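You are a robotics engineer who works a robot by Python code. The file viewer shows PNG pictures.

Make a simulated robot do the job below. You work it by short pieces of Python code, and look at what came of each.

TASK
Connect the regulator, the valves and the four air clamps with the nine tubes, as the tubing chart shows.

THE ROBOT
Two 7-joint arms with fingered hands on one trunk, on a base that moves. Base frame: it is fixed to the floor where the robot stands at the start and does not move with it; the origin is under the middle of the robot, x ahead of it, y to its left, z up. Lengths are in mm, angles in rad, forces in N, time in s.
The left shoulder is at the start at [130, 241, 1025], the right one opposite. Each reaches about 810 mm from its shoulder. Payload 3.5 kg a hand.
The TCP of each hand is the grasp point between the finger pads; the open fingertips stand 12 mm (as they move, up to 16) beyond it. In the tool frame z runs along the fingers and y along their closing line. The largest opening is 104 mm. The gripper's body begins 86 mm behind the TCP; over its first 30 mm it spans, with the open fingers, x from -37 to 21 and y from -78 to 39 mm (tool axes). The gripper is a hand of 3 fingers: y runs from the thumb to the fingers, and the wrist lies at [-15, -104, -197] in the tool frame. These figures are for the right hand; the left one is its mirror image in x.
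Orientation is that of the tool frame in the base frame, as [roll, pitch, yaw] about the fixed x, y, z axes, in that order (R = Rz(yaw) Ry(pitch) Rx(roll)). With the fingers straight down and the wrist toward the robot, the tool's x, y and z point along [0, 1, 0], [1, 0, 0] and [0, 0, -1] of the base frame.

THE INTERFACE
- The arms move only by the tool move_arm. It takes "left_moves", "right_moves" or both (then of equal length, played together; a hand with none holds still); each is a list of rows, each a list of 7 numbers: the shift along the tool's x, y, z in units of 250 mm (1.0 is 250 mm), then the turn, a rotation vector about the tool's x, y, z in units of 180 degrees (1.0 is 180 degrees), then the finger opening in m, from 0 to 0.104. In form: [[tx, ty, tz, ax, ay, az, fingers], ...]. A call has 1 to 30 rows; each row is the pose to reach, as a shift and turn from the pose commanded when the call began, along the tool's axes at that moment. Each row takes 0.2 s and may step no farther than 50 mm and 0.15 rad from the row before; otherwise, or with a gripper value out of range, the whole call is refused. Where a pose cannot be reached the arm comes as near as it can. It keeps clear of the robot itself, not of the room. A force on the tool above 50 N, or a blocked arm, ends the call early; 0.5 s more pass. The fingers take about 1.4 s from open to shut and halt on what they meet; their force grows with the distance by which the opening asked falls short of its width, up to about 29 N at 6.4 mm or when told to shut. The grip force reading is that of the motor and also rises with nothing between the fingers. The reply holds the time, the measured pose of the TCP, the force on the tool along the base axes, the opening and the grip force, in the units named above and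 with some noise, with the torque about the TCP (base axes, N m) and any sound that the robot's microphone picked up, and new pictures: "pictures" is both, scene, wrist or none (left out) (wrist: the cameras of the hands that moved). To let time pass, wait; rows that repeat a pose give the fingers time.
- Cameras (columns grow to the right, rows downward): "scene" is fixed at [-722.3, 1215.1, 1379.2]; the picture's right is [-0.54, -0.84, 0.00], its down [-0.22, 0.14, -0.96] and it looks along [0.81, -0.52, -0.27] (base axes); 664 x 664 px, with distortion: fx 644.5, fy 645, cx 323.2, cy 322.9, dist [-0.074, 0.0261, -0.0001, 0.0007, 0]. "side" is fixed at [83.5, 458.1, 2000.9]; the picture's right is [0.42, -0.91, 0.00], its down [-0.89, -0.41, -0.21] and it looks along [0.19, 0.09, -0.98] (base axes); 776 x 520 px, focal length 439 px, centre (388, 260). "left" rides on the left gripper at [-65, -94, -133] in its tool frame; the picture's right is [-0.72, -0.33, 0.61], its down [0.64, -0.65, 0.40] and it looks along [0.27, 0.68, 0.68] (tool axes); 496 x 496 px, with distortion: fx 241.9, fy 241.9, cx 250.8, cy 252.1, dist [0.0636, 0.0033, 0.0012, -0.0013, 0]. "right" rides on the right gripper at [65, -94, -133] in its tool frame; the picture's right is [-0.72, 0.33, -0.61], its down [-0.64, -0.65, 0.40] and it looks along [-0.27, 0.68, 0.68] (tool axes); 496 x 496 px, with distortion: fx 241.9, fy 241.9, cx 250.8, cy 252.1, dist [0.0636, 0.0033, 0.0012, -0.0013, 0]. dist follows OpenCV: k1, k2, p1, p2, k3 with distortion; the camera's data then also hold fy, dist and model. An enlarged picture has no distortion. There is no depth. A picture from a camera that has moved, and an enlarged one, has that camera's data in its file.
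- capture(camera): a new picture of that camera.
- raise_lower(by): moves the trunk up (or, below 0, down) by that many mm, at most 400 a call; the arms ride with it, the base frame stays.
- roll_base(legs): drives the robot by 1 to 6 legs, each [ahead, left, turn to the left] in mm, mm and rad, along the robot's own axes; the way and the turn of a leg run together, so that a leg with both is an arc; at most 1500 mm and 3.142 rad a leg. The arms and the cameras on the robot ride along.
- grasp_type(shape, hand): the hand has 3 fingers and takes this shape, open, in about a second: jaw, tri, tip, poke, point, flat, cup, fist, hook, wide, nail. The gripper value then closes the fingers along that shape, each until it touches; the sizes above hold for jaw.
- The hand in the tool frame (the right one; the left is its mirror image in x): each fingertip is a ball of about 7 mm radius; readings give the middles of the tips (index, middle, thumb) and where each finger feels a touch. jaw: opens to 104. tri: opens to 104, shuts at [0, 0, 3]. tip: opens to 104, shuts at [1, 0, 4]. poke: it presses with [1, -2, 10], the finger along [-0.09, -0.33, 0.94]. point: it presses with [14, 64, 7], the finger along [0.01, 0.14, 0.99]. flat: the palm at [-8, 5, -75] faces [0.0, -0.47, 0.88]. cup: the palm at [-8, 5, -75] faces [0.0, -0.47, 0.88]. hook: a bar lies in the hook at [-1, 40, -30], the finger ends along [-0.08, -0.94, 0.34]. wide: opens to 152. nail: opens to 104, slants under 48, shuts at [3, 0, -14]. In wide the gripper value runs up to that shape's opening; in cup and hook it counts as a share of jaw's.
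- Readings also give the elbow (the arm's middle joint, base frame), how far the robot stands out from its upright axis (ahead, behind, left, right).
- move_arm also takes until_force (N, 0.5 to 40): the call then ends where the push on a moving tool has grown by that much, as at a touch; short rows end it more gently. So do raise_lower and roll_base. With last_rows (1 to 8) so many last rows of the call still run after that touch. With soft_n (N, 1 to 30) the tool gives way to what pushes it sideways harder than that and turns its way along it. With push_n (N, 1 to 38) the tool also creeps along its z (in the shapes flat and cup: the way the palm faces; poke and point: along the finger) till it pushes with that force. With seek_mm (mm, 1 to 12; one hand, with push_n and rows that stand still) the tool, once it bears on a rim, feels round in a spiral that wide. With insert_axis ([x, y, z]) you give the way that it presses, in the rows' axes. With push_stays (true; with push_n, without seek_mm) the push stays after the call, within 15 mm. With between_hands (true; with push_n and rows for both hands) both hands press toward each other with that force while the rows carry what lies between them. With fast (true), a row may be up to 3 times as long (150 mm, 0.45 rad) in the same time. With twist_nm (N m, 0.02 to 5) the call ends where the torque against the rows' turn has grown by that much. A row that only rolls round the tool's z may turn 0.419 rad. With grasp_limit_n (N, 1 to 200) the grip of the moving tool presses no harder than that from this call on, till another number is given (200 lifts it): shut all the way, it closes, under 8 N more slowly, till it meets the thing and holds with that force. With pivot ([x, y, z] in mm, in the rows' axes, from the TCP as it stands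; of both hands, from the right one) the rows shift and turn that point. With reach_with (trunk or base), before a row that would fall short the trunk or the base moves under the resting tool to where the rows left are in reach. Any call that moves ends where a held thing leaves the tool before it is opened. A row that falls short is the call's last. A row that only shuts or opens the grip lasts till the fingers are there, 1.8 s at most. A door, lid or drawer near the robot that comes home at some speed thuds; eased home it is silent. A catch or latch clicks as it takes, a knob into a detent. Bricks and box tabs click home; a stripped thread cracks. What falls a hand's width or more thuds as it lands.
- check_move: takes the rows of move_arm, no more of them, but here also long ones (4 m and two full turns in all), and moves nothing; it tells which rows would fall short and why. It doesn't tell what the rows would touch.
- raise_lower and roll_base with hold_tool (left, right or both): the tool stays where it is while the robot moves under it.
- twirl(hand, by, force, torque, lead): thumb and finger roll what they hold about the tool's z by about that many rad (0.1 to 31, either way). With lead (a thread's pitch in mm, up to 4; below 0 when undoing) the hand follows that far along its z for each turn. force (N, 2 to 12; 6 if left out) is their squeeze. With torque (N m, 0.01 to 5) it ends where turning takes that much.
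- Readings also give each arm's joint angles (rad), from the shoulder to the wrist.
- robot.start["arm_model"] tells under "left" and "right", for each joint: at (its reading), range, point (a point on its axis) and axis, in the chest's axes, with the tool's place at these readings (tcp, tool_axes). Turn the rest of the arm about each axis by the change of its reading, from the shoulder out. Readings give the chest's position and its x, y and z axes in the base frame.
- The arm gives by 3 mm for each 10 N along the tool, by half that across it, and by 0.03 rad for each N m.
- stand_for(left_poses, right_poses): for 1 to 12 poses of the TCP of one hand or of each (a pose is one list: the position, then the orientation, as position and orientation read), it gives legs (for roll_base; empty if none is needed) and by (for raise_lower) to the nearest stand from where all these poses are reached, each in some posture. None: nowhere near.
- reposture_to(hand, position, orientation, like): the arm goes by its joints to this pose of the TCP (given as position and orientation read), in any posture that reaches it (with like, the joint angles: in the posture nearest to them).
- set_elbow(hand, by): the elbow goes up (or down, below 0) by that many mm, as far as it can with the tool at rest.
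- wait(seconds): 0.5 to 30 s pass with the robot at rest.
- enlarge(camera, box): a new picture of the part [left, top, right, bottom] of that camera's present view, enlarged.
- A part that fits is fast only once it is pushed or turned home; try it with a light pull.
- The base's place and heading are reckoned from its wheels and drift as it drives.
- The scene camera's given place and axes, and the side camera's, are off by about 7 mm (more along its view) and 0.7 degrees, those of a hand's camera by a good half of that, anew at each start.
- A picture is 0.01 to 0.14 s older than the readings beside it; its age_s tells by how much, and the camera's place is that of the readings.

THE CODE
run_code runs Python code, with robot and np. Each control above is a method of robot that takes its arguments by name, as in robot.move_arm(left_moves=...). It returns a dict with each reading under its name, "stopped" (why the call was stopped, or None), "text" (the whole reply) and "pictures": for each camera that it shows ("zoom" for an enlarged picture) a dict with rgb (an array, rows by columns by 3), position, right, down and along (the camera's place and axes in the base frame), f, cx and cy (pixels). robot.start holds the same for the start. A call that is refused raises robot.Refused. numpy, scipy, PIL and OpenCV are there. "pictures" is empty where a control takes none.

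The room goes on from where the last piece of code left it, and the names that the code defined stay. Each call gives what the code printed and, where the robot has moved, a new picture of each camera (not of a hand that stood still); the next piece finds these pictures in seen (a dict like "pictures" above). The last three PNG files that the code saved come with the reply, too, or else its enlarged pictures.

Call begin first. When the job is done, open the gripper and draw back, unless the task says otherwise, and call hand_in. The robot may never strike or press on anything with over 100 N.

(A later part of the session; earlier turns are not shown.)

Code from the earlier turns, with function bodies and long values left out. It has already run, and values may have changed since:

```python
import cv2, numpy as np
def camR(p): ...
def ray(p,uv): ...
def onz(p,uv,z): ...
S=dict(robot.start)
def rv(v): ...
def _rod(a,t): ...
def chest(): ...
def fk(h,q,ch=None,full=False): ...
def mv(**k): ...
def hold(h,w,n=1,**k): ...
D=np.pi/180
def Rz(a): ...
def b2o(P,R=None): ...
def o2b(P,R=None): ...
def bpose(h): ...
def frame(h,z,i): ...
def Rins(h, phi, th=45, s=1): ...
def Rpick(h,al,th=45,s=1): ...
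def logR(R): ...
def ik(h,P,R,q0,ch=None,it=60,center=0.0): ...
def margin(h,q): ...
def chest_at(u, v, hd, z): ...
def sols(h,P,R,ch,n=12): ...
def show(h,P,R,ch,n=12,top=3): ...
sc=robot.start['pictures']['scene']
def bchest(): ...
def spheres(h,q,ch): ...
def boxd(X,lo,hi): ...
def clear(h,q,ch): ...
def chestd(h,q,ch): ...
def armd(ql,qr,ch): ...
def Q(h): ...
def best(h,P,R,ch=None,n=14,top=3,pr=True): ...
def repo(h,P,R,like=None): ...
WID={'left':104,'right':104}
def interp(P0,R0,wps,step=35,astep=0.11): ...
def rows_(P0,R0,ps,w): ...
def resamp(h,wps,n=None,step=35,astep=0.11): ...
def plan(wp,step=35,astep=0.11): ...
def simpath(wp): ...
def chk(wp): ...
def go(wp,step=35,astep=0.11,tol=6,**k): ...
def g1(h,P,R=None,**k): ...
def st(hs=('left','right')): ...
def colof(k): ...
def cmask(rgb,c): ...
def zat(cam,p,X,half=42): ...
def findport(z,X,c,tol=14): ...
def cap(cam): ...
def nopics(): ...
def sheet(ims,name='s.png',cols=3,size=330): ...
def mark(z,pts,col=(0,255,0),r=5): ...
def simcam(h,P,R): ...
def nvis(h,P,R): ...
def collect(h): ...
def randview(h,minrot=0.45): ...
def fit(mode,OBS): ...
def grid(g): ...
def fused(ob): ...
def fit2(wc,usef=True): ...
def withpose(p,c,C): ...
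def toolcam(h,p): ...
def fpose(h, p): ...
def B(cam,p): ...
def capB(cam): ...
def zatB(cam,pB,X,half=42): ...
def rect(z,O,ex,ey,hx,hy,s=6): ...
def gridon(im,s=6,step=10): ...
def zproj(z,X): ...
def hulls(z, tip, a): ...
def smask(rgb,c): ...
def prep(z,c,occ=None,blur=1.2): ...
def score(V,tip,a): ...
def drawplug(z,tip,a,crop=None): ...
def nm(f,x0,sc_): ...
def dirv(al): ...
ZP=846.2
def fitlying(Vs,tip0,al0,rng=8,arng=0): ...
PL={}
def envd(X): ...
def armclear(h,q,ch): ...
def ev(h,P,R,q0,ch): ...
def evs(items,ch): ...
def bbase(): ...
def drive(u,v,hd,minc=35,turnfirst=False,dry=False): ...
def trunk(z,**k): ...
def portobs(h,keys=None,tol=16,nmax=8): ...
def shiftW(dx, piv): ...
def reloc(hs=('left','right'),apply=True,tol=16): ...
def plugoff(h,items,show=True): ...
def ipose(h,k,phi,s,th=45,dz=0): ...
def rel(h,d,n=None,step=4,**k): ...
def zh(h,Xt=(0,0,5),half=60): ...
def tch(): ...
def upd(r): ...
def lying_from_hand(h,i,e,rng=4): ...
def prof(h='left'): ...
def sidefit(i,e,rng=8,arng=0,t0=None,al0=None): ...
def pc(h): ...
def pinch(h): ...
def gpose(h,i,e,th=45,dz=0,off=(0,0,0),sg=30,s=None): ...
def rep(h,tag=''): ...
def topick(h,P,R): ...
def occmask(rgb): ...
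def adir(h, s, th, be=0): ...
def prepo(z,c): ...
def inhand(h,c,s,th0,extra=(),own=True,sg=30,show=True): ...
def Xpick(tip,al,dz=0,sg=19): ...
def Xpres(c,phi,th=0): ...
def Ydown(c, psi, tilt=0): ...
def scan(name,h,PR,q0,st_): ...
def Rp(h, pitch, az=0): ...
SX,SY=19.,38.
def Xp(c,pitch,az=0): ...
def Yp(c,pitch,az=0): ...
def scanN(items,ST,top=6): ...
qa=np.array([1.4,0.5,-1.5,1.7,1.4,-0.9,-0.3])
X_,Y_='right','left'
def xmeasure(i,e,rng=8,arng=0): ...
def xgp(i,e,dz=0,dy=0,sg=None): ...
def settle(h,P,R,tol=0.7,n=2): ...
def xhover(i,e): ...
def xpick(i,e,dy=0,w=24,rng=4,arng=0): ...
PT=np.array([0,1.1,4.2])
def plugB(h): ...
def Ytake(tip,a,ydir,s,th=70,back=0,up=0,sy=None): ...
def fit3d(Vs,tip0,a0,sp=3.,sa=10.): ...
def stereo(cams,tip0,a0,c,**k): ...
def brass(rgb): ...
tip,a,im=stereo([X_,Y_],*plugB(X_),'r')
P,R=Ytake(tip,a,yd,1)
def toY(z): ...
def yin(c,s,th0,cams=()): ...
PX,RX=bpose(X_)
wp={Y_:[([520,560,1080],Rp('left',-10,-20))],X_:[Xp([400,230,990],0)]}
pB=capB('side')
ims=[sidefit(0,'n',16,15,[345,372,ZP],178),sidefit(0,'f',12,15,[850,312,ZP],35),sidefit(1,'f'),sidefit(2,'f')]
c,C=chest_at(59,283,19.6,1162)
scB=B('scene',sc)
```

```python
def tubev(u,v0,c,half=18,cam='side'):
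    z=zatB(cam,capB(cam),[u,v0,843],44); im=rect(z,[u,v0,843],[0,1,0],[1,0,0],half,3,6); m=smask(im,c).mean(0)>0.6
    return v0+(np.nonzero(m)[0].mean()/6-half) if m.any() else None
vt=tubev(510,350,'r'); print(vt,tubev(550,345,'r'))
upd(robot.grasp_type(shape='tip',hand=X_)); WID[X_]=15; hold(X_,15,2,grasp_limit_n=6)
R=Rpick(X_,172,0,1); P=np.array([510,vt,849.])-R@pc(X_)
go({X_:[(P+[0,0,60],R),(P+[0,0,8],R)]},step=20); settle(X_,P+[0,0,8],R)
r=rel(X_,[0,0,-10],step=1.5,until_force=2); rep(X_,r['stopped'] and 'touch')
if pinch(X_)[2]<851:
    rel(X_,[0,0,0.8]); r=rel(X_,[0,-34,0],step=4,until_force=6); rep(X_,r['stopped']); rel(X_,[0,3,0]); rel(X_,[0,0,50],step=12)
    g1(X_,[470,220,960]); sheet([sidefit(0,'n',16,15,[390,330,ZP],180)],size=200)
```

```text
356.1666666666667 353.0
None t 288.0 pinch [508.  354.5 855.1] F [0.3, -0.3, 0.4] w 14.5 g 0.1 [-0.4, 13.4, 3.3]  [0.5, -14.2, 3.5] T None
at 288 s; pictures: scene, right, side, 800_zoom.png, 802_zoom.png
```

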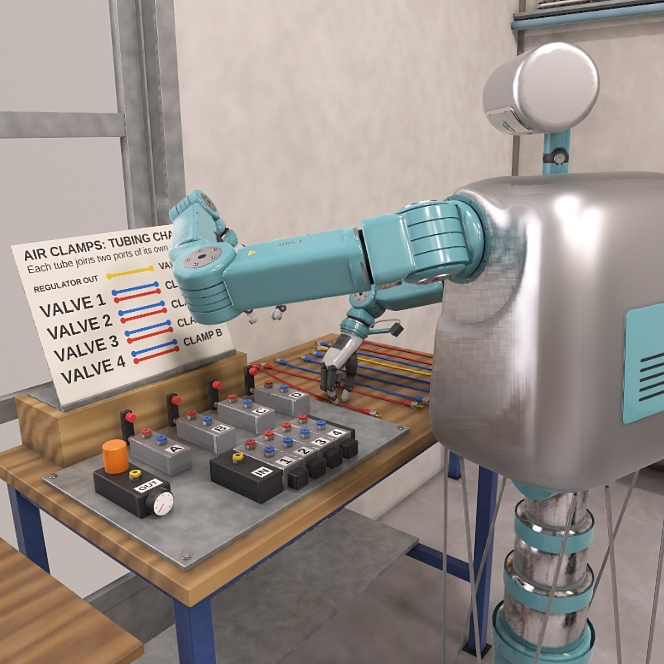

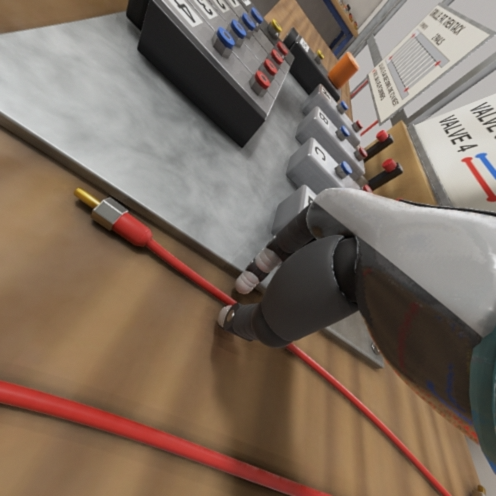

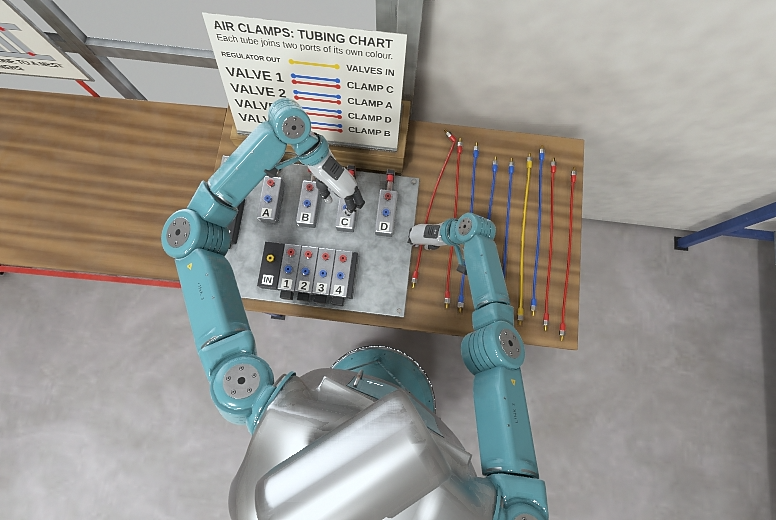

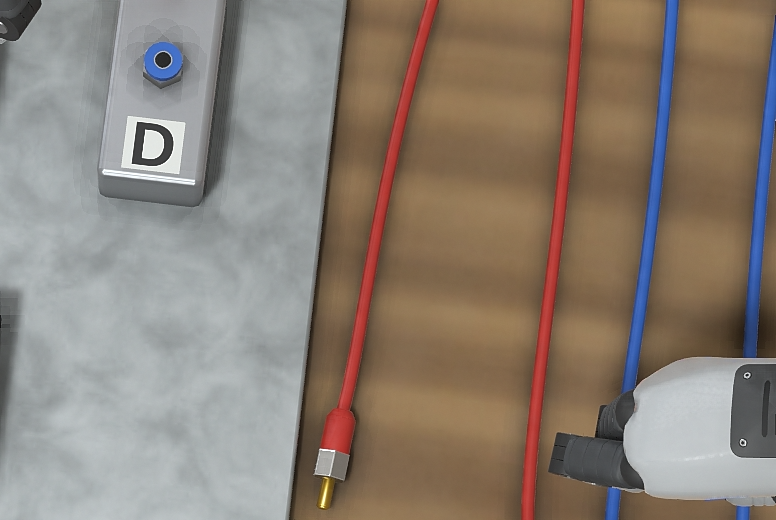

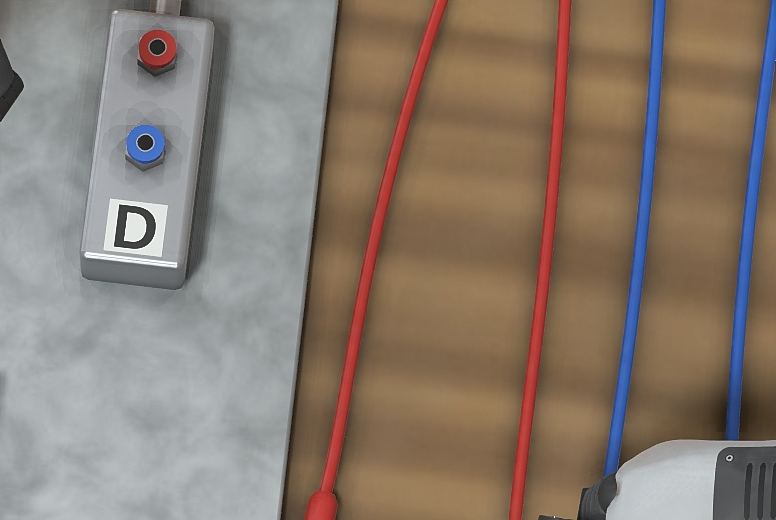

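```python
print(Q(X_)); rel(X_,[0,0,90],step=20); trunk(1205)
go({X_:[(P+[0,0,8],R)]},step=20); settle(X_,P+[0,0,8],R); print(Q(X_))
r=rel(X_,[0,0,-10],step=1.5,until_force=2); rep(X_,r['stopped'] and 'touch')
if pinch(X_)[2]<851:
    rel(X_,[0,0,0.8]); r=rel(X_,[0,-34,0],step=4,until_force=6); rep(X_,r['stopped']); rel(X_,[0,3,0]); rel(X_,[0,0,50],step=12)
    g1(X_,[470,220,960]); sheet([sidefit(0,'n',16,15,[390,330,ZP],180)],size=200)
else: nopics()
```

```text
[ 1.21 -0.33 -1.14  0.24  1.58 -1.13 -1.45]
chest z 1204.1 None
[ 1.2  -0.12 -1.08  0.81  1.4  -1.24 -1.07]
touch t 294.8 pinch [511.7 357.6 849. ] F [-1.3, 0.9, 0.9] w 15.5 g 0.0 [0.1, 14.9, 4.6]  [0.1, -15.5, 2.8] T None
None t 297.4 pinch [513.2 321.1 851.1] F [0.4, 0.8, 0.6] w 15.2 g 0.1 [-0.7, 14.0, 4.3]  [0.1, -15.5, 2.8] T None
side 0 n [391.01 346.27 846.2 ] 170.8 383
at 301 s; pictures: scene, right, left, side, s.png
```

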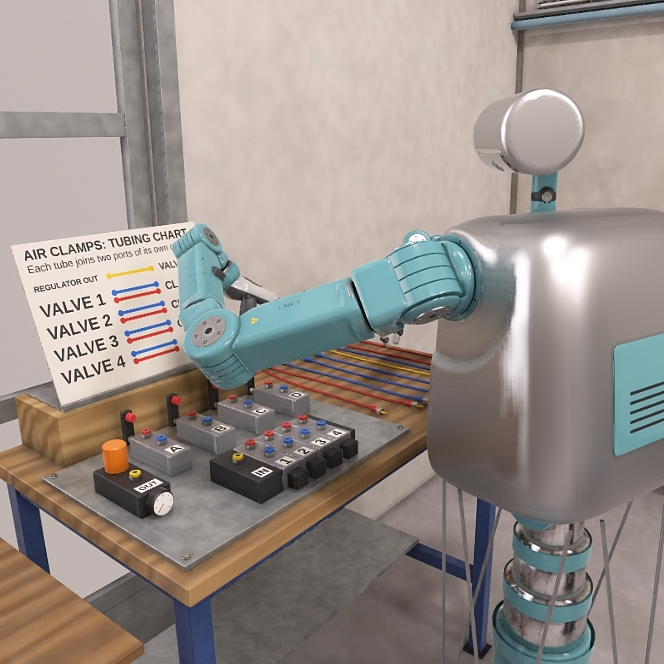

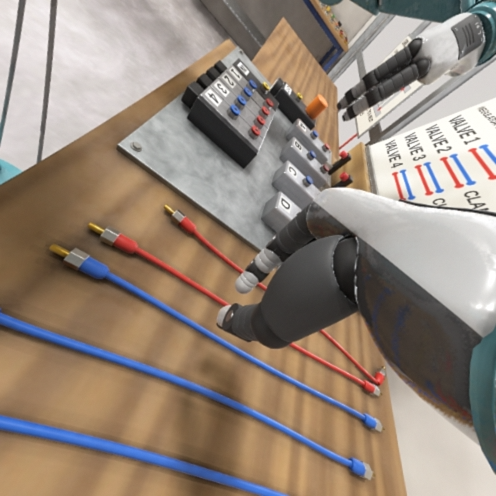

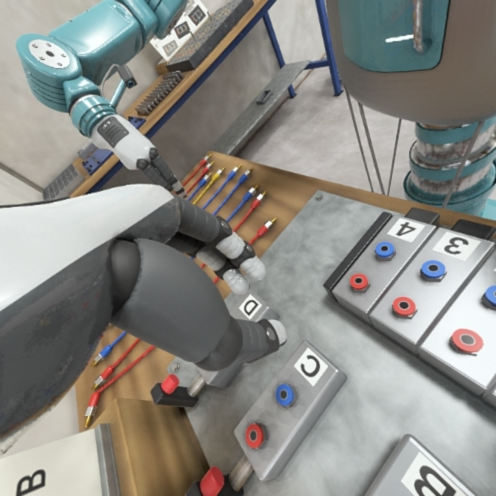

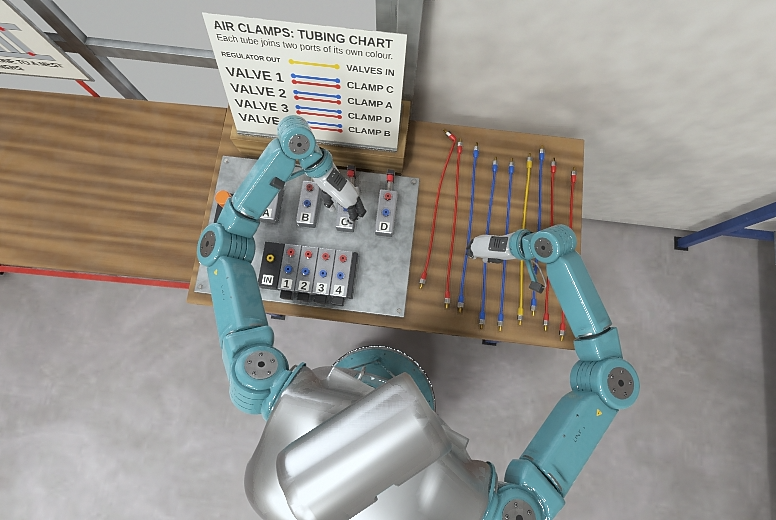

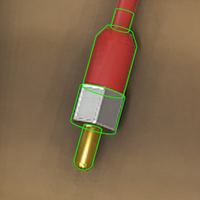

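```python
SX,SY=18.,37.
upd(robot.grasp_type(shape='nail',hand=X_)); r=upd(robot.set_elbow(hand=Y_,by=80)); print(S['left_elbow'])
ok=xpick(0,'n',dy=-2,w=22); print(ok)
if ok:
    g1(X_,*Xp([405,338,890],8,-5),step=12); g1(X_,*Xp([435,330,965],42,-5),step=15,astep=0.08); rep(X_); ims=inhand(X_,'r',1,-5,sg=SX); print(plugB(X_)); sheet(ims,'s2.png',size=250)
```

```text
[117.0, 890.1, 1169.5]
 plug [392.  345.5 846.2] 171.4 score 414 moved [ 1.  -0.8]
touch t 308.1 pinch [408.8 340.  850.3] F [0.3, -0.8, -0.2] w 21.4 g 0.1 [1.6, 18.0, -13.2]  [2.3, -18.2, -15.0] T [[-1.0, 37.5, -20.7], None, None]
too high
False
at 308 s; pictures: scene, right, side, s.png
```

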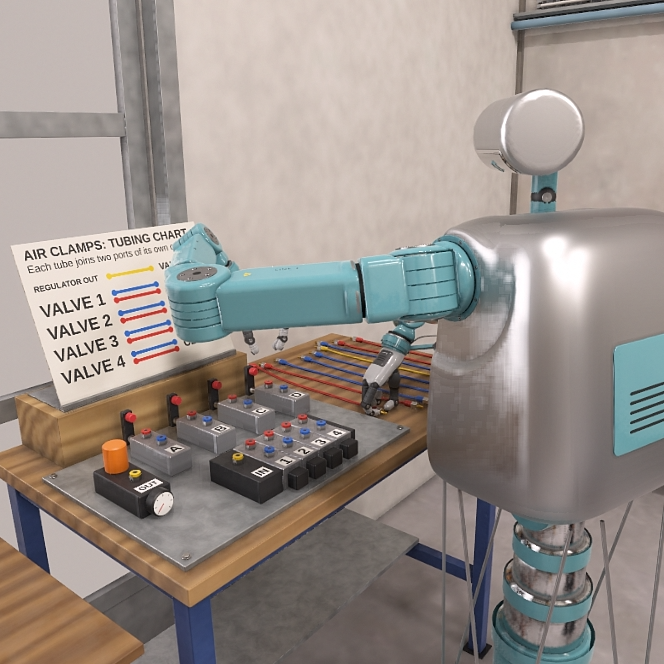

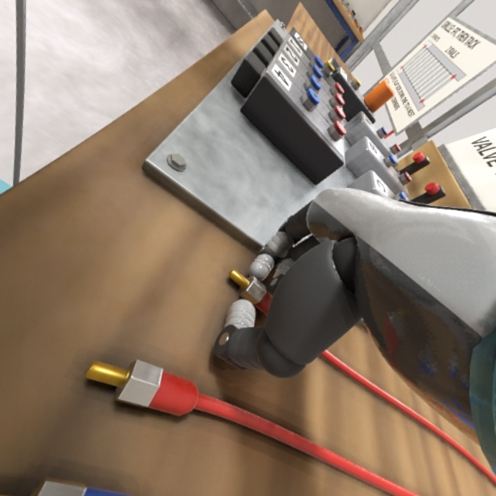

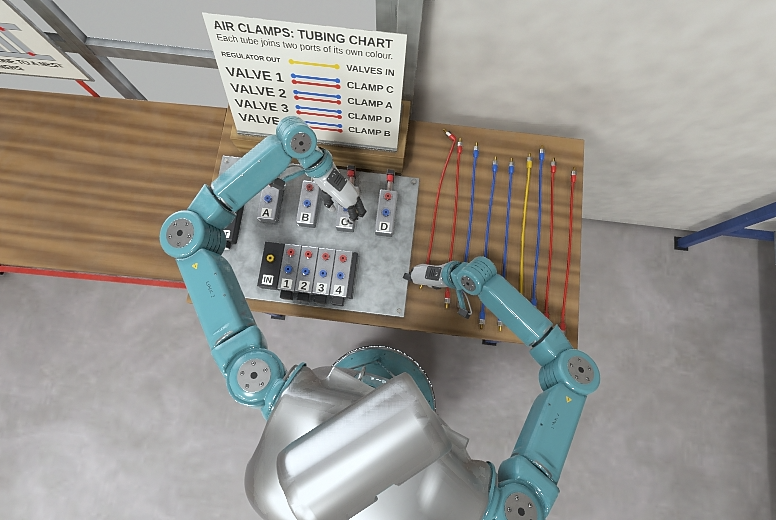

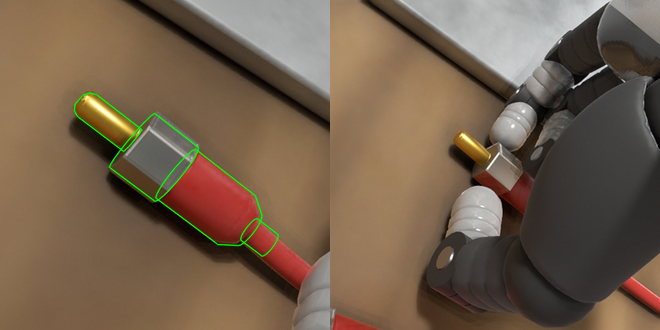

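```python
rel(X_,[0,-13,0],step=3); rel(X_,[0,3,0]); rel(X_,[0,0,20],step=8)
PL[0,'n']=(PL[0,'n'][0]+[0,-10,0],PL[0,'n'][1])
ok=xpick(0,'n',dy=-1,w=22); print(ok)
if ok:
    g1(X_,*Xp([405,332,890],8,-5),step=12); g1(X_,*Xp([435,330,965],42,-5),step=15,astep=0.08); rep(X_); ims=inhand(X_,'r',1,-5,sg=SX); print(plugB(X_)); sheet(ims,'s2.png',size=250)
```

```text
plug [391.4 333.2 846.2] 178.6 score 399 moved [-0.6 -2.3]
touch t 316.1 pinch [411.4 334.2 848.3] F [-0.5, 0.6, 1.1] w 22.3 g 0.1 [3.0, 18.6, -13.9]  [2.3, -18.2, -15.0] T [[6.0, 14.4, -7.7], None, None]
shut t 317.7 pinch [410.4 333.3 846.4] F [0.1, 0.3, 3.6] w 14.5 g 4.8 [2.8, 13.0, -14.7]  [3.0, -15.3, -15.1] T [[5.3, 13.8, -9.8], None, [2.1, -11.3, -11.6]]
lift t 318.4 pinch [410.2 333.2 849.3] F [1.4, -0.2, 0.9] w 12.5 g 5.4 [3.3, 13.2, -14.7]  [2.1, -13.9, -15.4] T [[3.3, 7.9, -15.0], None, [1.4, -8.1, -14.0]]
29N t 320.5 pinch [410.1 333.5 849.3] F [-0.3, 0.4, -0.4] w 7.5 g 29.1 [3.8, 9.3, -14.0]  [2.5, -12.0, -17.2] T [[3.4, 7.2, -12.8], None, [2.5, -6.7, -14.9]]
 inhand right s 18.1 out 2.2 y 0.3 th 2.5 be -2.1 score [180]
True
 t 324.0 pinch [434.9 329.3 966.8] F [-0.5, 0.9, -0.3] w 7.4 g 29.0 [3.8, 9.3, -14.0]  [5.0, -12.4, -16.3] T [[3.7, 7.2, -15.8], None, [4.2, -7.6, -14.7]]
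 inhand right s 19.7 out 2.5 y 0.1 th -15.6 be -1.9 score [210]
(array([418.42, 330.14, 955.74]), array([-0.9 ,  0.04, -0.44]))
at 324 s; pictures: scene, right, side, s.png, s2.png
```

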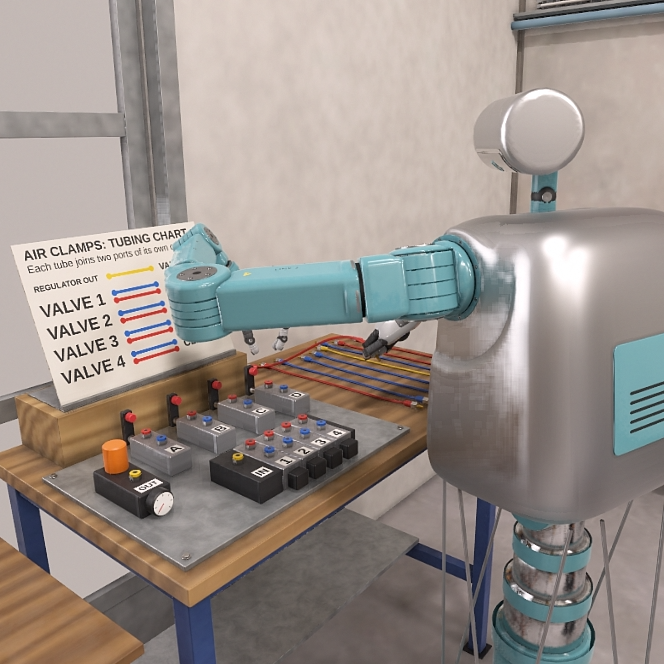

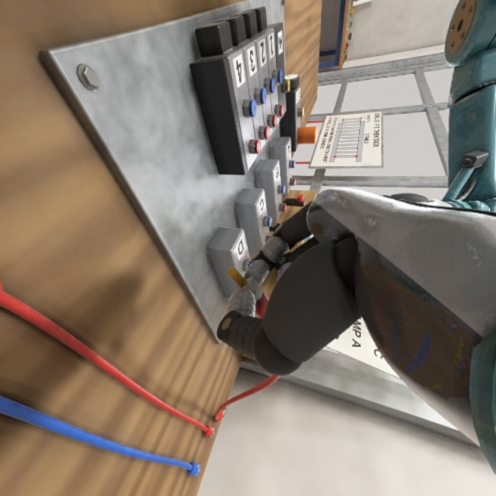

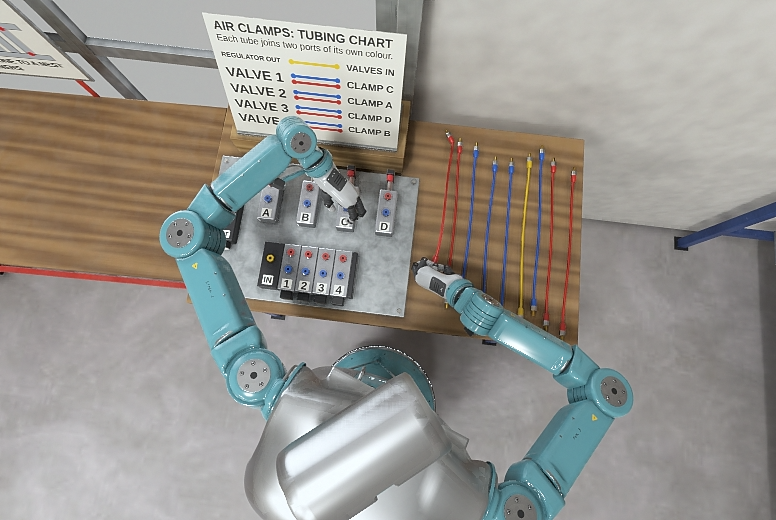

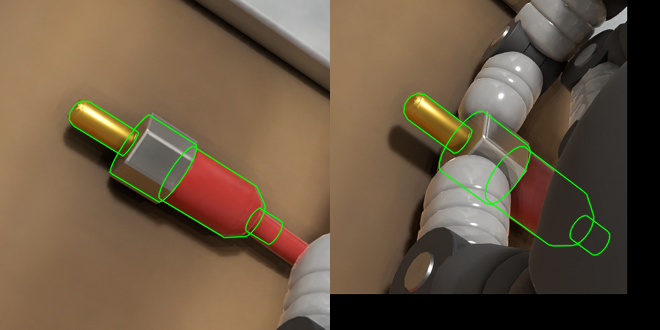

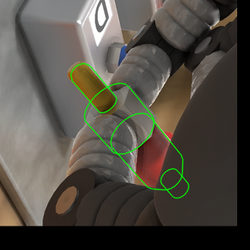

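```python
FY=14
def okY():
    t=S.get(Y_+'_touch'); f=S[Y_+'_fingertips']
    return bool(t) and all(x is not None for x in t) and (f[0][1]+f[1][1])/2-f[2][1]>16.5
def elb(h): return o2b(S[h+'_elbow'])
def standoff(s,th=70,yd=None,via=None):
    tip,a=plugB(X_); yd=-bpose(X_)[1][:,1] if yd is None else yd; P,R=Ytake(tip,a,yd,s,th,back=70,up=22); WID[Y_]=32
    wp={Y_:(via or [])+[(P+[0,0,45],R),(P,R)]}; res,ad=simpath(wp); c=chk(wp)['text'].split('\n')[0]
    if not c.startswith('every') or res[Y_][1]<15 or ad<15: print(c); return False
    return go(wp,step=25)
def take(c,s,th=70,yd=None,ims=None):
    yd=-bpose(X_)[1][:,1] if yd is None else yd; ims=[] if ims is None else ims
    tip,a,im=stereo([X_,Y_],*plugB(X_),c); ims+=im
    if np.linalg.norm(tip-22*a-(plugB(X_)[0]-22*plugB(X_)[1]))>6: print('fit far off'); return False,ims
    P1,R=Ytake(tip,a,yd,s,th,back=22,up=3); P,R=Ytake(tip,a,yd,s,th)
    g1(Y_,P1,R,step=12); settle(Y_,P1,R)
    r=rel(Y_,P-a*3-bpose(Y_)[0],step=4,until_force=2.5); print(' approach',r['stopped'] and 'touch',(P-bpose(Y_)[0]).round(1),S.get(Y_+'_touch'))
    if np.linalg.norm(P-bpose(Y_)[0])>7: return False,ims
    settle(Y_,P,R,n=1); print(' left over',(P-bpose(Y_)[0]).round(1))
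    WID[Y_]=0; hold(Y_,0,2,grasp_limit_n=8); hold(Y_,0,2,grasp_limit_n=FY-2); rep(Y_,'shut')
    if not okY(): ims.append(zh(Y_,PT,50)['rgb']); return False,ims
    WID[X_]=26; hold(X_,26,2); PX,RX=bpose(X_)
    go({X_:[(PX+a*15-RX[:,2]*6,RX),(PX+a*35-RX[:,2]*25,RX),(PX+a*55-RX[:,2]*25,RX)]},step=10); hold(Y_,0,2,grasp_limit_n=FY); rep(Y_,'off')
    ims+=yin(c,s,th,[X_]); return okY(),ims
if standoff(1):
    ok,ims=take('r',1); print(ok); sheet(ims,cols=4,size=260)
st()
```

```text
sim left marg 0.37 clear 103 chest 111 err 0.0 [ 1.49  0.32 -1.22  0.78  2.19 -1.62 -0.53]
  arms 89 rows 9
 stereo shift [-0.8 -1.2  1.5] turn 7.7 a [-0.84  0.12 -0.54] score [191, 288]
 approach None [-2.4 -1.  -0.5] None
 left over [-1.3  1.  -1. ]
shut t 333.6 pinch [449.7 324.6 975.8] F [-1.3, -0.1, 0.3] w 5.5 g 8.7 [-9.4, 6.6, 3.5] [9.1, 8.8, 4.8] [-0.8, -11.4, 2.6] T [[-4.9, 3.3, 5.4], [6.1, 5.5, 3.1], [-0.1, -6.8, 3.5]]
off t 337.6 pinch [449.8 324.5 975.8] F [0.3, -0.6, -0.1] w 4.0 g 10.0 [-9.4, 6.6, 3.5] [9.5, 9.3, 4.5] [0.2, -12.0, 3.3] T [[-5.6, 4.4, 5.1], [6.2, 6.0, 3.7], [1.9, -7.0, 3.1]]
 inhand left s 35.3 out -0.2 y -0.6 th 66.5 be -1.1 score [-59, 132]
True
left [452.5 325.2 979.1] F [0.3, -0.6, -0.1] w 4.0 g 10.0 q [ 1.43  0.46 -1.35  1.22  2.16 -1.38 -0.46] m0.63 c126
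right [384.6 336.6 944.5] F [0.0, 0.2, -0.3] w 25.8 g 0.1 q [ 1.21  0.53 -1.48  2.26  0.57 -0.94 -0.26] m0.25 c116
at 338 s; pictures: scene, right, left, side, s.png
```

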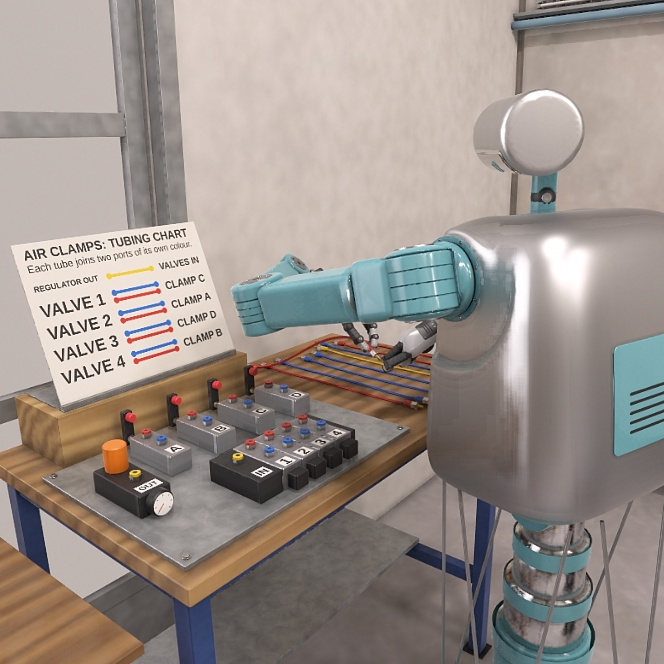

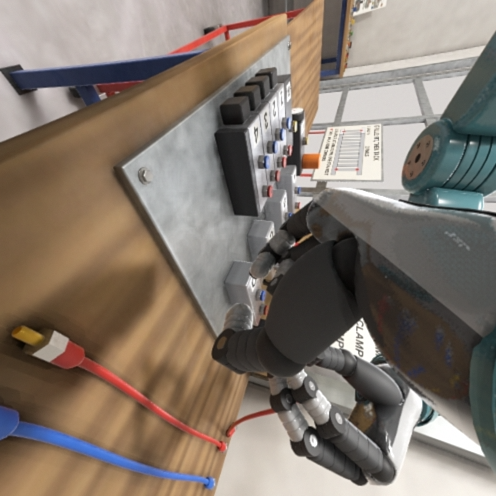

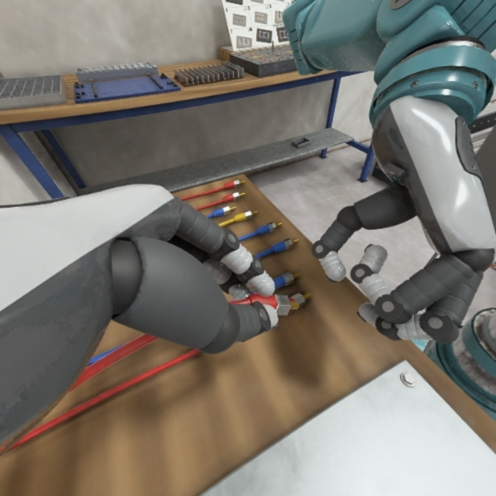

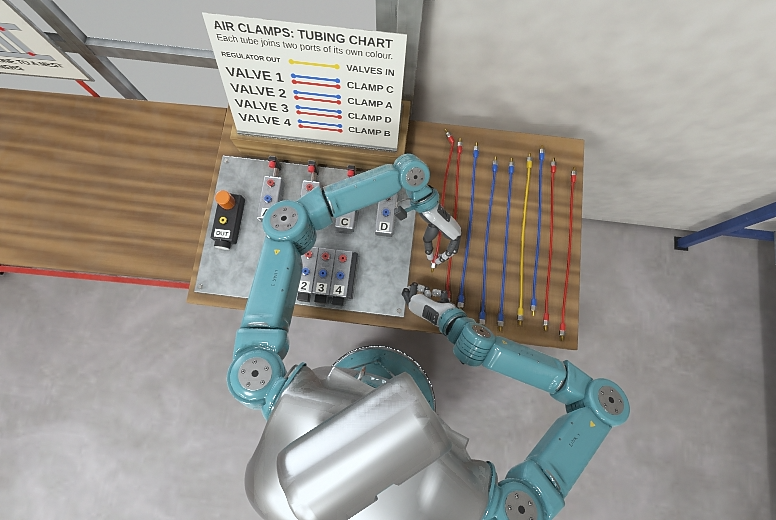

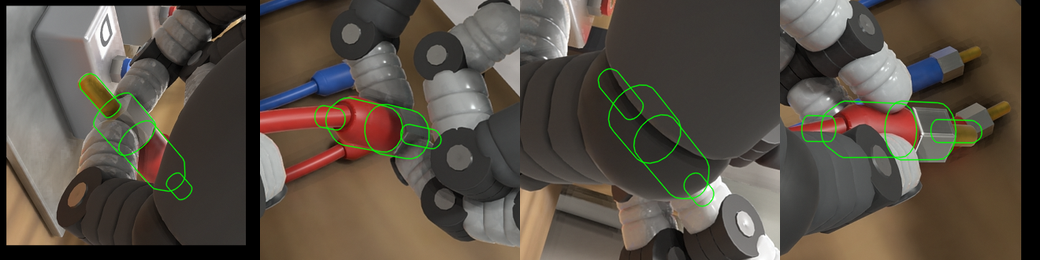

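```python
PX,RX=bpose(X_); go({X_:[(PX+[-10,-90,20],RX),Xp([450,130,1000],10)]},step=25)
PY,RY=bpose(Y_); g1(Y_,[365,338,1070],step=12); rep(Y_)
sheet([sidefit(0,'f',24,15,[745,315,ZP],0)],size=200)
items=[('right',xgp(0,'f'),qa),('left',bpose(Y_),Q(Y_))]
o=scanN(items,[(u,v,hd,z) for u in(50,) for v in(200,280,360,440) for hd in(0,10,20) for z in(1130,1200)])
```

```text
t 342.8 pinch [ 365.1  339.3 1066.5] F [0.2, -0.8, -0.1] w 4.4 g 10.2 [-7.9, 6.4, 4.4] [8.1, 9.0, 4.5] [-0.1, -12.1, 2.9] T [[-5.3, 4.1, 5.0], [6.0, 5.5, 4.2], [1.5, -6.7, 3.9]]
side 0 f [724.54 311.45 846.2 ] -3.9 354
 47 (50, 360, 10, 1130) [m0.84 c103 d131] [m0.47 c153 d77]
 44 (50, 440, 0, 1130) [m0.44 c103 d96] [m0.48 c152 d78]
 42 (50, 280, 10, 1130) [m0.67 c103 d104] [m0.42 c148 d108]
 37 (50, 280, 20, 1200) [m0.78 c103 d126] [m0.37 c200 d78]
 37 (50, 360, 10, 1200) [m0.37 c103 d96] [m0.49 c190 d82]
 34 (50, 280, 20, 1130) [m0.95 c103 d149] [m0.34 c161 d74]
    [ 1.44  0.48 -1.23  0.96  1.76 -1.17 -1.02] [ 1.69  0.07 -1.16  1.53  2.23 -1.52 -0.05]
at 343 s; pictures: scene, right, left, side, s.png
```

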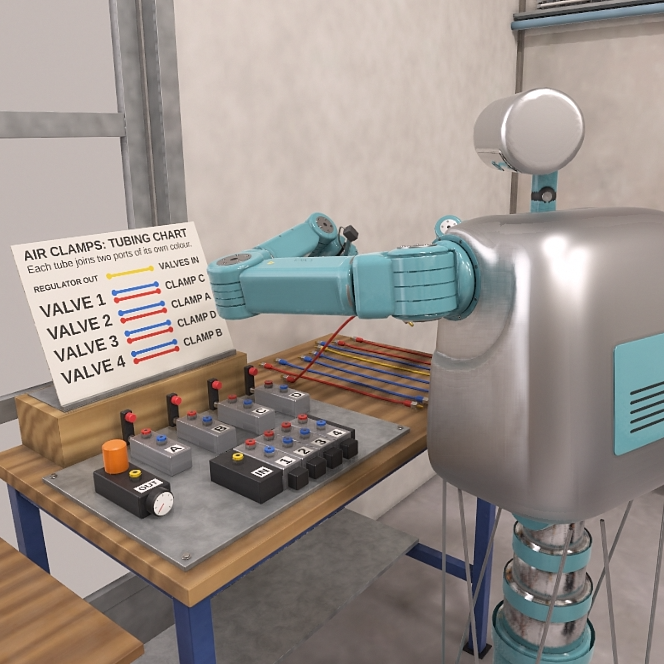

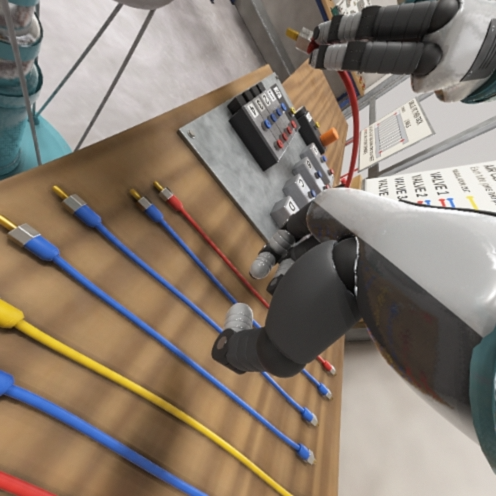

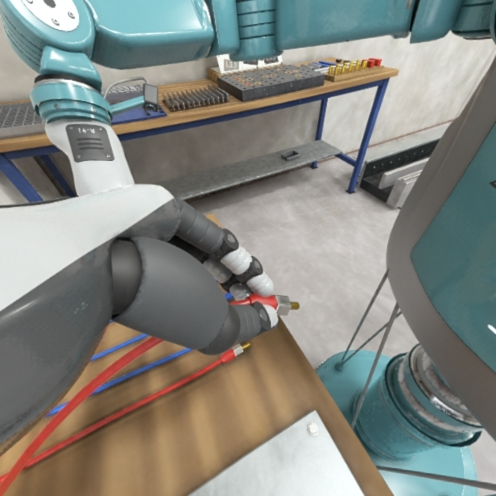

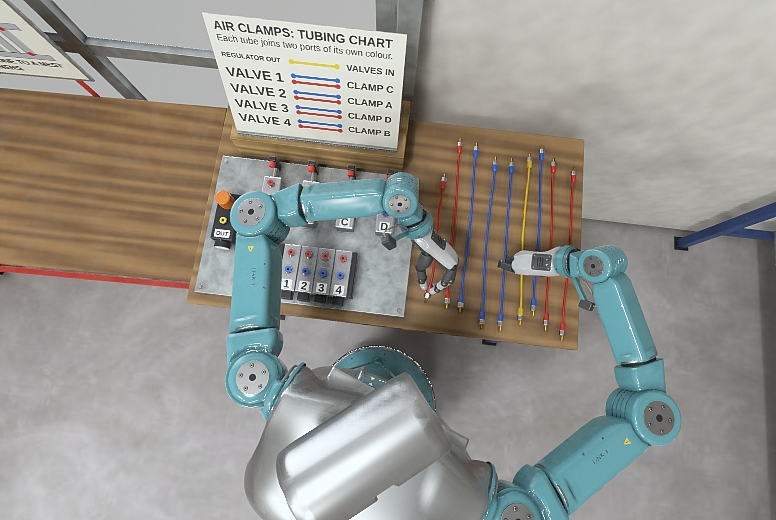

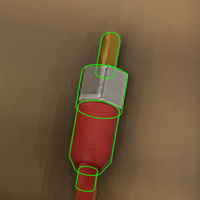

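```python
def driveh(u,v,hd,holdt='both',turnfirst=False):
    u0,v0,h0=bbase(); hm=hd if turnfirst else h0; d=Rz(-hm*D)@[u-u0,v-v0,0]; legs=[]
    if np.hypot(*d[:2])>3: legs.append([float(d[0]),float(d[1]),0])
    if abs(hd-h0)>0.5: legs.insert(0 if turnfirst else len(legs),[0,0,float((hd-h0)*D)])
    r=upd(robot.roll_base(legs=legs,hold_tool=holdt)); print('base',np.round(bbase(),1),r['stopped']); return not r['stopped']
PY,RY=bpose(Y_); PX,RX=bpose(X_)
go({Y_:[([390,430,1075],Rz(-15*D)@RY),([370,470,1085],Rz(-20*D)@RY)],X_:[Xp([520,170,1000],10)]},step=15); rep(Y_)
sheet([sidefit(0,'f',16,15,[690,322,ZP],-15)],size=200)
items=[('right',xgp(0,'f'),qa),('right',bpose(X_),Q(X_)),('left',bpose(Y_),Q(Y_))]
o=scanN(items,[(u,v,hd,1204) for u in(20,55) for v in(280,360,440) for hd in(-5,5,15)])
```

```text
t 345.3 pinch [ 364.1  471.1 1081.7] F [0.5, 1.1, 0.6] w 3.4 g 9.6 [-8.5, 5.4, 3.1] [8.1, 9.0, 4.5] [-0.1, -12.1, 2.9] T [[-4.7, 4.0, 4.5], [6.0, 6.0, 4.0], [1.1, -6.4, 2.8]]
side 0 f [678.78 319.96 846.2 ] -25.4 366
 39 (55, 440, -5, 1204) [m0.65 c103 d97] [m0.76 c258 d190] [m0.39 c202 d128]
 33 (55, 360, -5, 1204) [m0.45 c103 d71] [m0.68 c258 d176] [m0.33 c211 d123]
 31 (55, 440, 5, 1204) [m1.00 c103 d140] [m0.60 c258 d215] [m0.31 c212 d95]
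 26 (55, 360, 5, 1204) [m0.82 c103 d118] [m0.50 c258 d204] [m0.26 c218 d125]
 23 (20, 440, 5, 1204) [m0.87 c103 d125] [m0.75 c258 d208] [m0.23 c221 d87]
 21 (55, 440, 15, 1204) [m1.08 c103 d176] [m0.48 c258 d224] [m0.22 c226 d60]
    [ 1.27  0.25 -1.28  0.84  1.61 -0.93 -0.84] [ 1.48  1.05 -1.32  1.75  1.94 -1.16 -1.11] [ 1.54  0.45 -1.24  1.74  2.31 -1.62 -0.32]
at 345 s; pictures: scene, right, left, side, s.png
```

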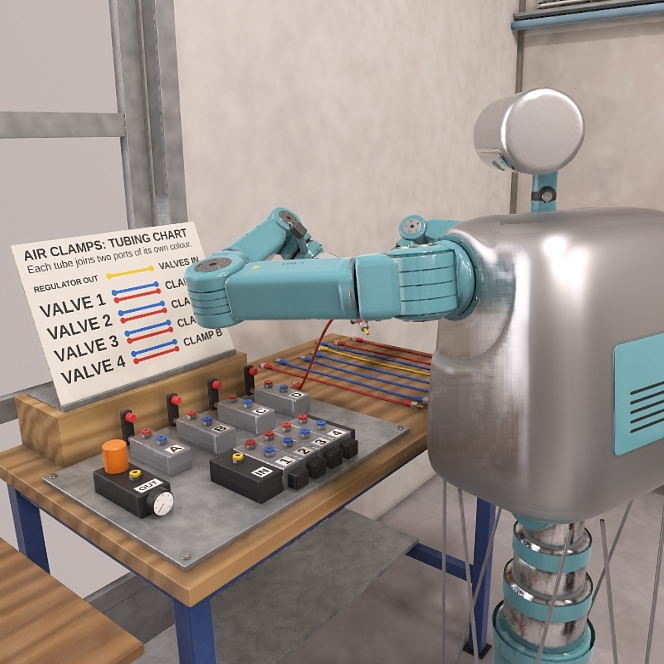

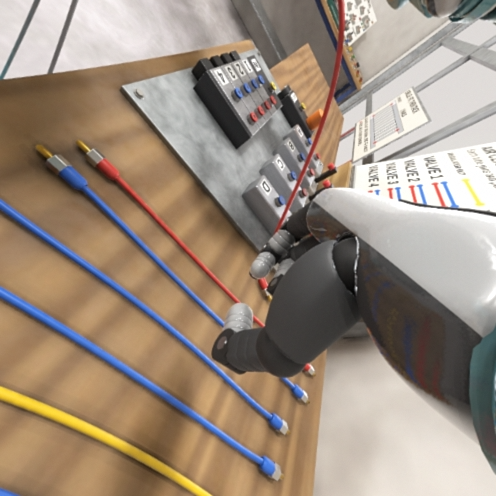

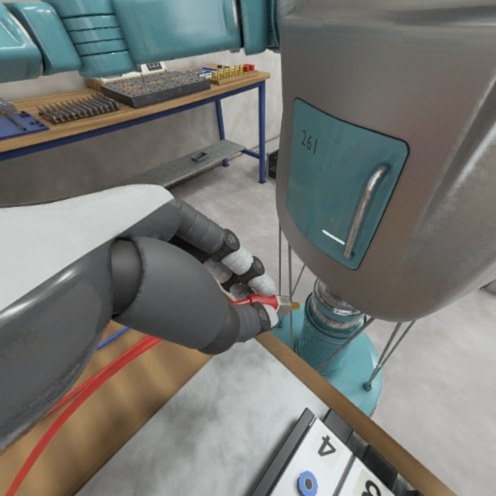

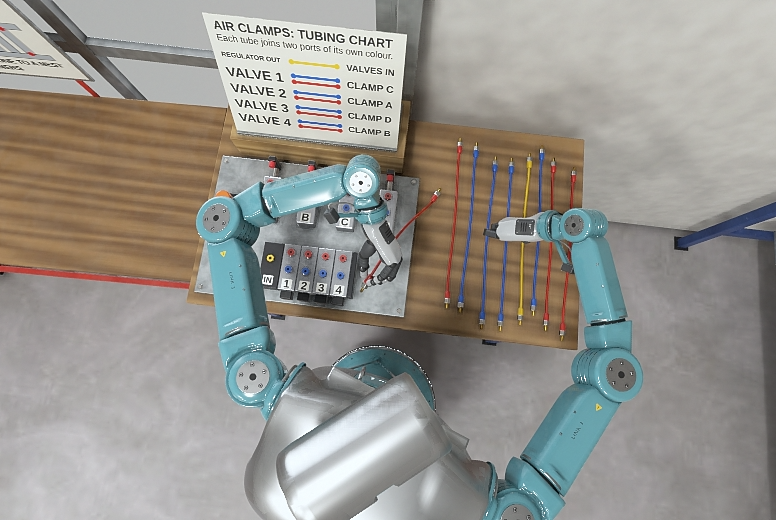

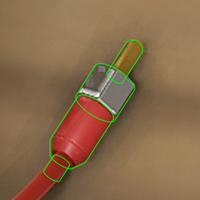

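```python
p0=bpose(Y_)[0]; driveh(50,440,-3); print(bpose(Y_)[0]-p0); rep(Y_); reloc(); st()
im=sidefit(0,'f')
P,R=xhover(0,'f'); wp={X_:[(P+[0,-40,60],R),(P,R)]}; res,ad=simpath(wp); WID[X_]=22
if ad>20 and go(wp,step=25): print(xpick(0,'f',w=22))
```

```text
base [ 53.1 437.8  -2.9] None
[ 2.04 -1.5  -1.1 ]
 t 350.4 pinch [ 366.1  469.6 1080.6] F [-0.4, 1.0, 0.5] w 4.5 g 9.6 [-8.2, 7.7, 3.0] [10.1, 9.1, 3.4] [0.0, -10.8, 2.7] T [[-4.0, 4.1, 4.5], [7.0, 5.9, 4.3], [1.1, -5.2, 2.7]]
reloc {'left': 1, 'right': 8} [-2.29  1.47 -0.9 ] yaw mrad 1.7 res med 0.28 max 1.59
left [ 366.9  470.6 1083.9] F [-0.4, 1.0, 0.5] w 4.5 g 9.6 q [ 1.58  0.4  -1.31  1.64  2.34 -1.64 -0.41] m0.37 c199
right [523.7 170.  987.4] F [0.5, 0.1, 0.4] w 25.8 g 0.0 q [ 1.55  1.07 -1.43  1.73  1.99 -1.11 -1.15] m0.79 c167
side 0 f [677.89 320.12 846.2 ] -25.9 357
  sim right marg 0.47 clear 53 chest 89 err 0.0 [ 1.41  0.15 -1.36  0.5   1.84 -1.01 -1.04]
  arms 195 rows 8
 plug [677.3 318.4 846.2] -27.3 score 420 moved [-0.6 -1.7]
touch t 358.6 pinch [663.3 325.7 849.1] F [-0.4, 0.0, 0.8] w 22.5 g 0.0 [2.9, 18.0, -14.4]  [2.3, -19.3, -14.5] T [[6.0, 13.7, -6.7], None, None]
shut t 360.6 pinch [663.3 327.  847.7] F [0.9, 0.1, 2.9] w 12.7 g 4.9 [3.5, 13.5, -14.0]  [3.5, -14.1, -14.8] T [[5.3, 10.9, -11.9], None, [2.8, -9.4, -13.6]]
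lift t 361.4 pinch [662.1 325.3 850.2] F [0.1, -0.3, -0.6] w 11.6 g 5.4 [3.3, 12.4, -13.4]  [3.5, -14.1, -14.8] T [[2.5, 6.4, -15.4], None, [3.1, -8.8, -13.3]]
29N t 363.5 pinch [662.4 325.7 850.5] F [0.1, -0.3, 0.3] w 8.0 g 29.2 [3.3, 9.8, -14.3]  [3.2, -12.5, -15.8] T [[3.4, 5.9, -13.4], None, [2.7, -7.3, -14.0]]
 inhand right s 15.8 out 3.2 y 0.1 th -2.3 be 0.9 score [363]
True
at 364 s; pictures: scene, right, side, s.png
```

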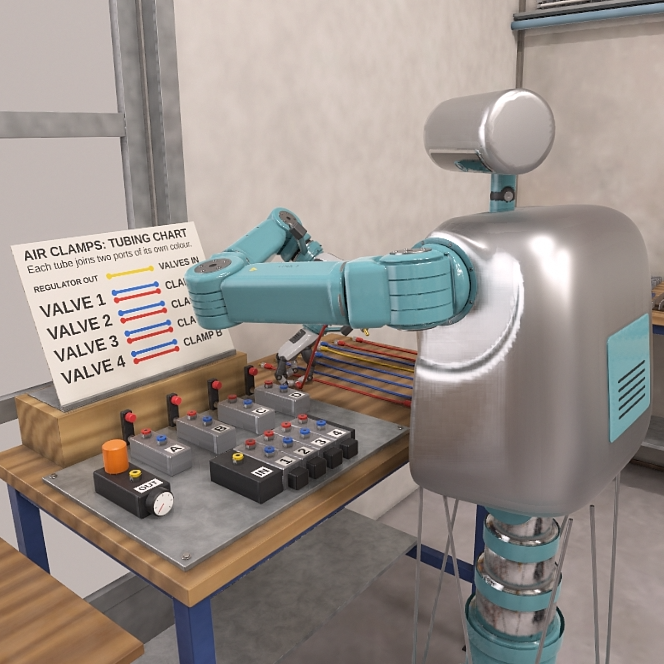

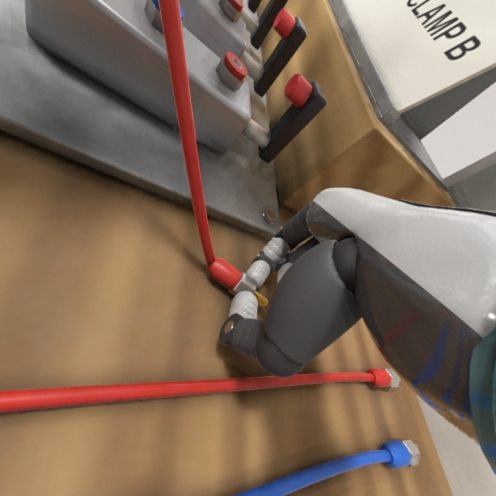

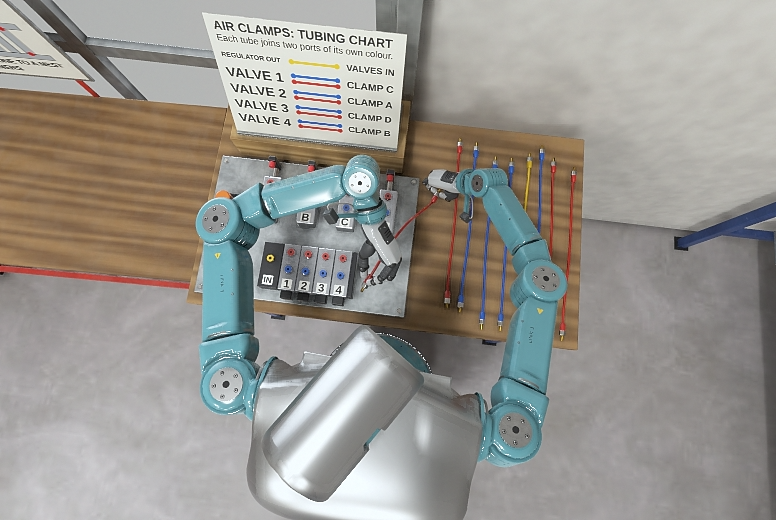

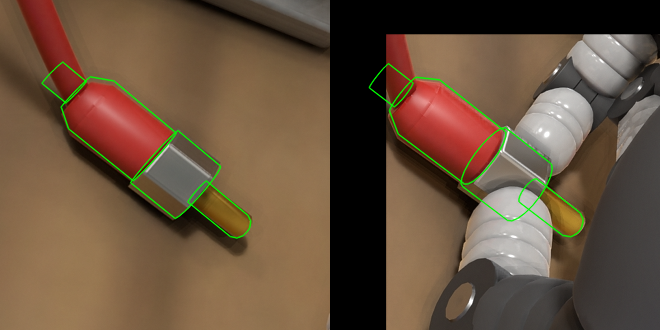

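```python
def xclose(c,s,w):
    hold(X_,w,2,push_n=3); WID[X_]=0; hold(X_,0,2,push_n=3,grasp_limit_n=5); rep(X_,'shut')
    rel(X_,[0,0,4],step=4)
    for f in(12,20,29): hold(X_,0,2,grasp_limit_n=f)
    rep(X_,'29N'); ims=inhand(X_,c,s,0,sg=SX); t=S[X_+'_fingertips']
    return t[0][1]-t[2][1]>19.5,ims
def xregrip(c,s,ds,w=22):
    a=plugB(X_)[1]; a[2]=0; hold(X_,0,2,grasp_limit_n=8); rel(X_,[0,0,-2.5]); WID[X_]=w; hold(X_,w,2); rel(X_,-a*ds+[0,0,1]); rel(X_,[0,0,-4],step=1.5,until_force=2)
    return xclose(c,s,w)
ok,ims=xregrip('r',-1,3.5); print(ok); sheet(ims,size=250)
```

```text
shut t 370.9 pinch [660.4 327.8 847.2] F [0.4, 0.5, 2.5] w 12.3 g 4.9 [3.1, 11.9, -14.2]  [2.9, -13.7, -16.3] T [[3.8, 10.0, -12.7], None, [3.1, -9.4, -14.1]]
29N t 373.9 pinch [660.1 327.5 850.8] F [0.3, -0.5, -0.6] w 7.4 g 29.2 [3.0, 9.8, -13.2]  [2.6, -11.8, -16.6] T [[2.2, 6.6, -11.6], None, [3.4, -8.4, -14.0]]
 inhand right s 18.5 out 4.0 y 0.3 th -1.0 be 0.5 score [353]
True
at 374 s; pictures: scene, right, side, s.png
```

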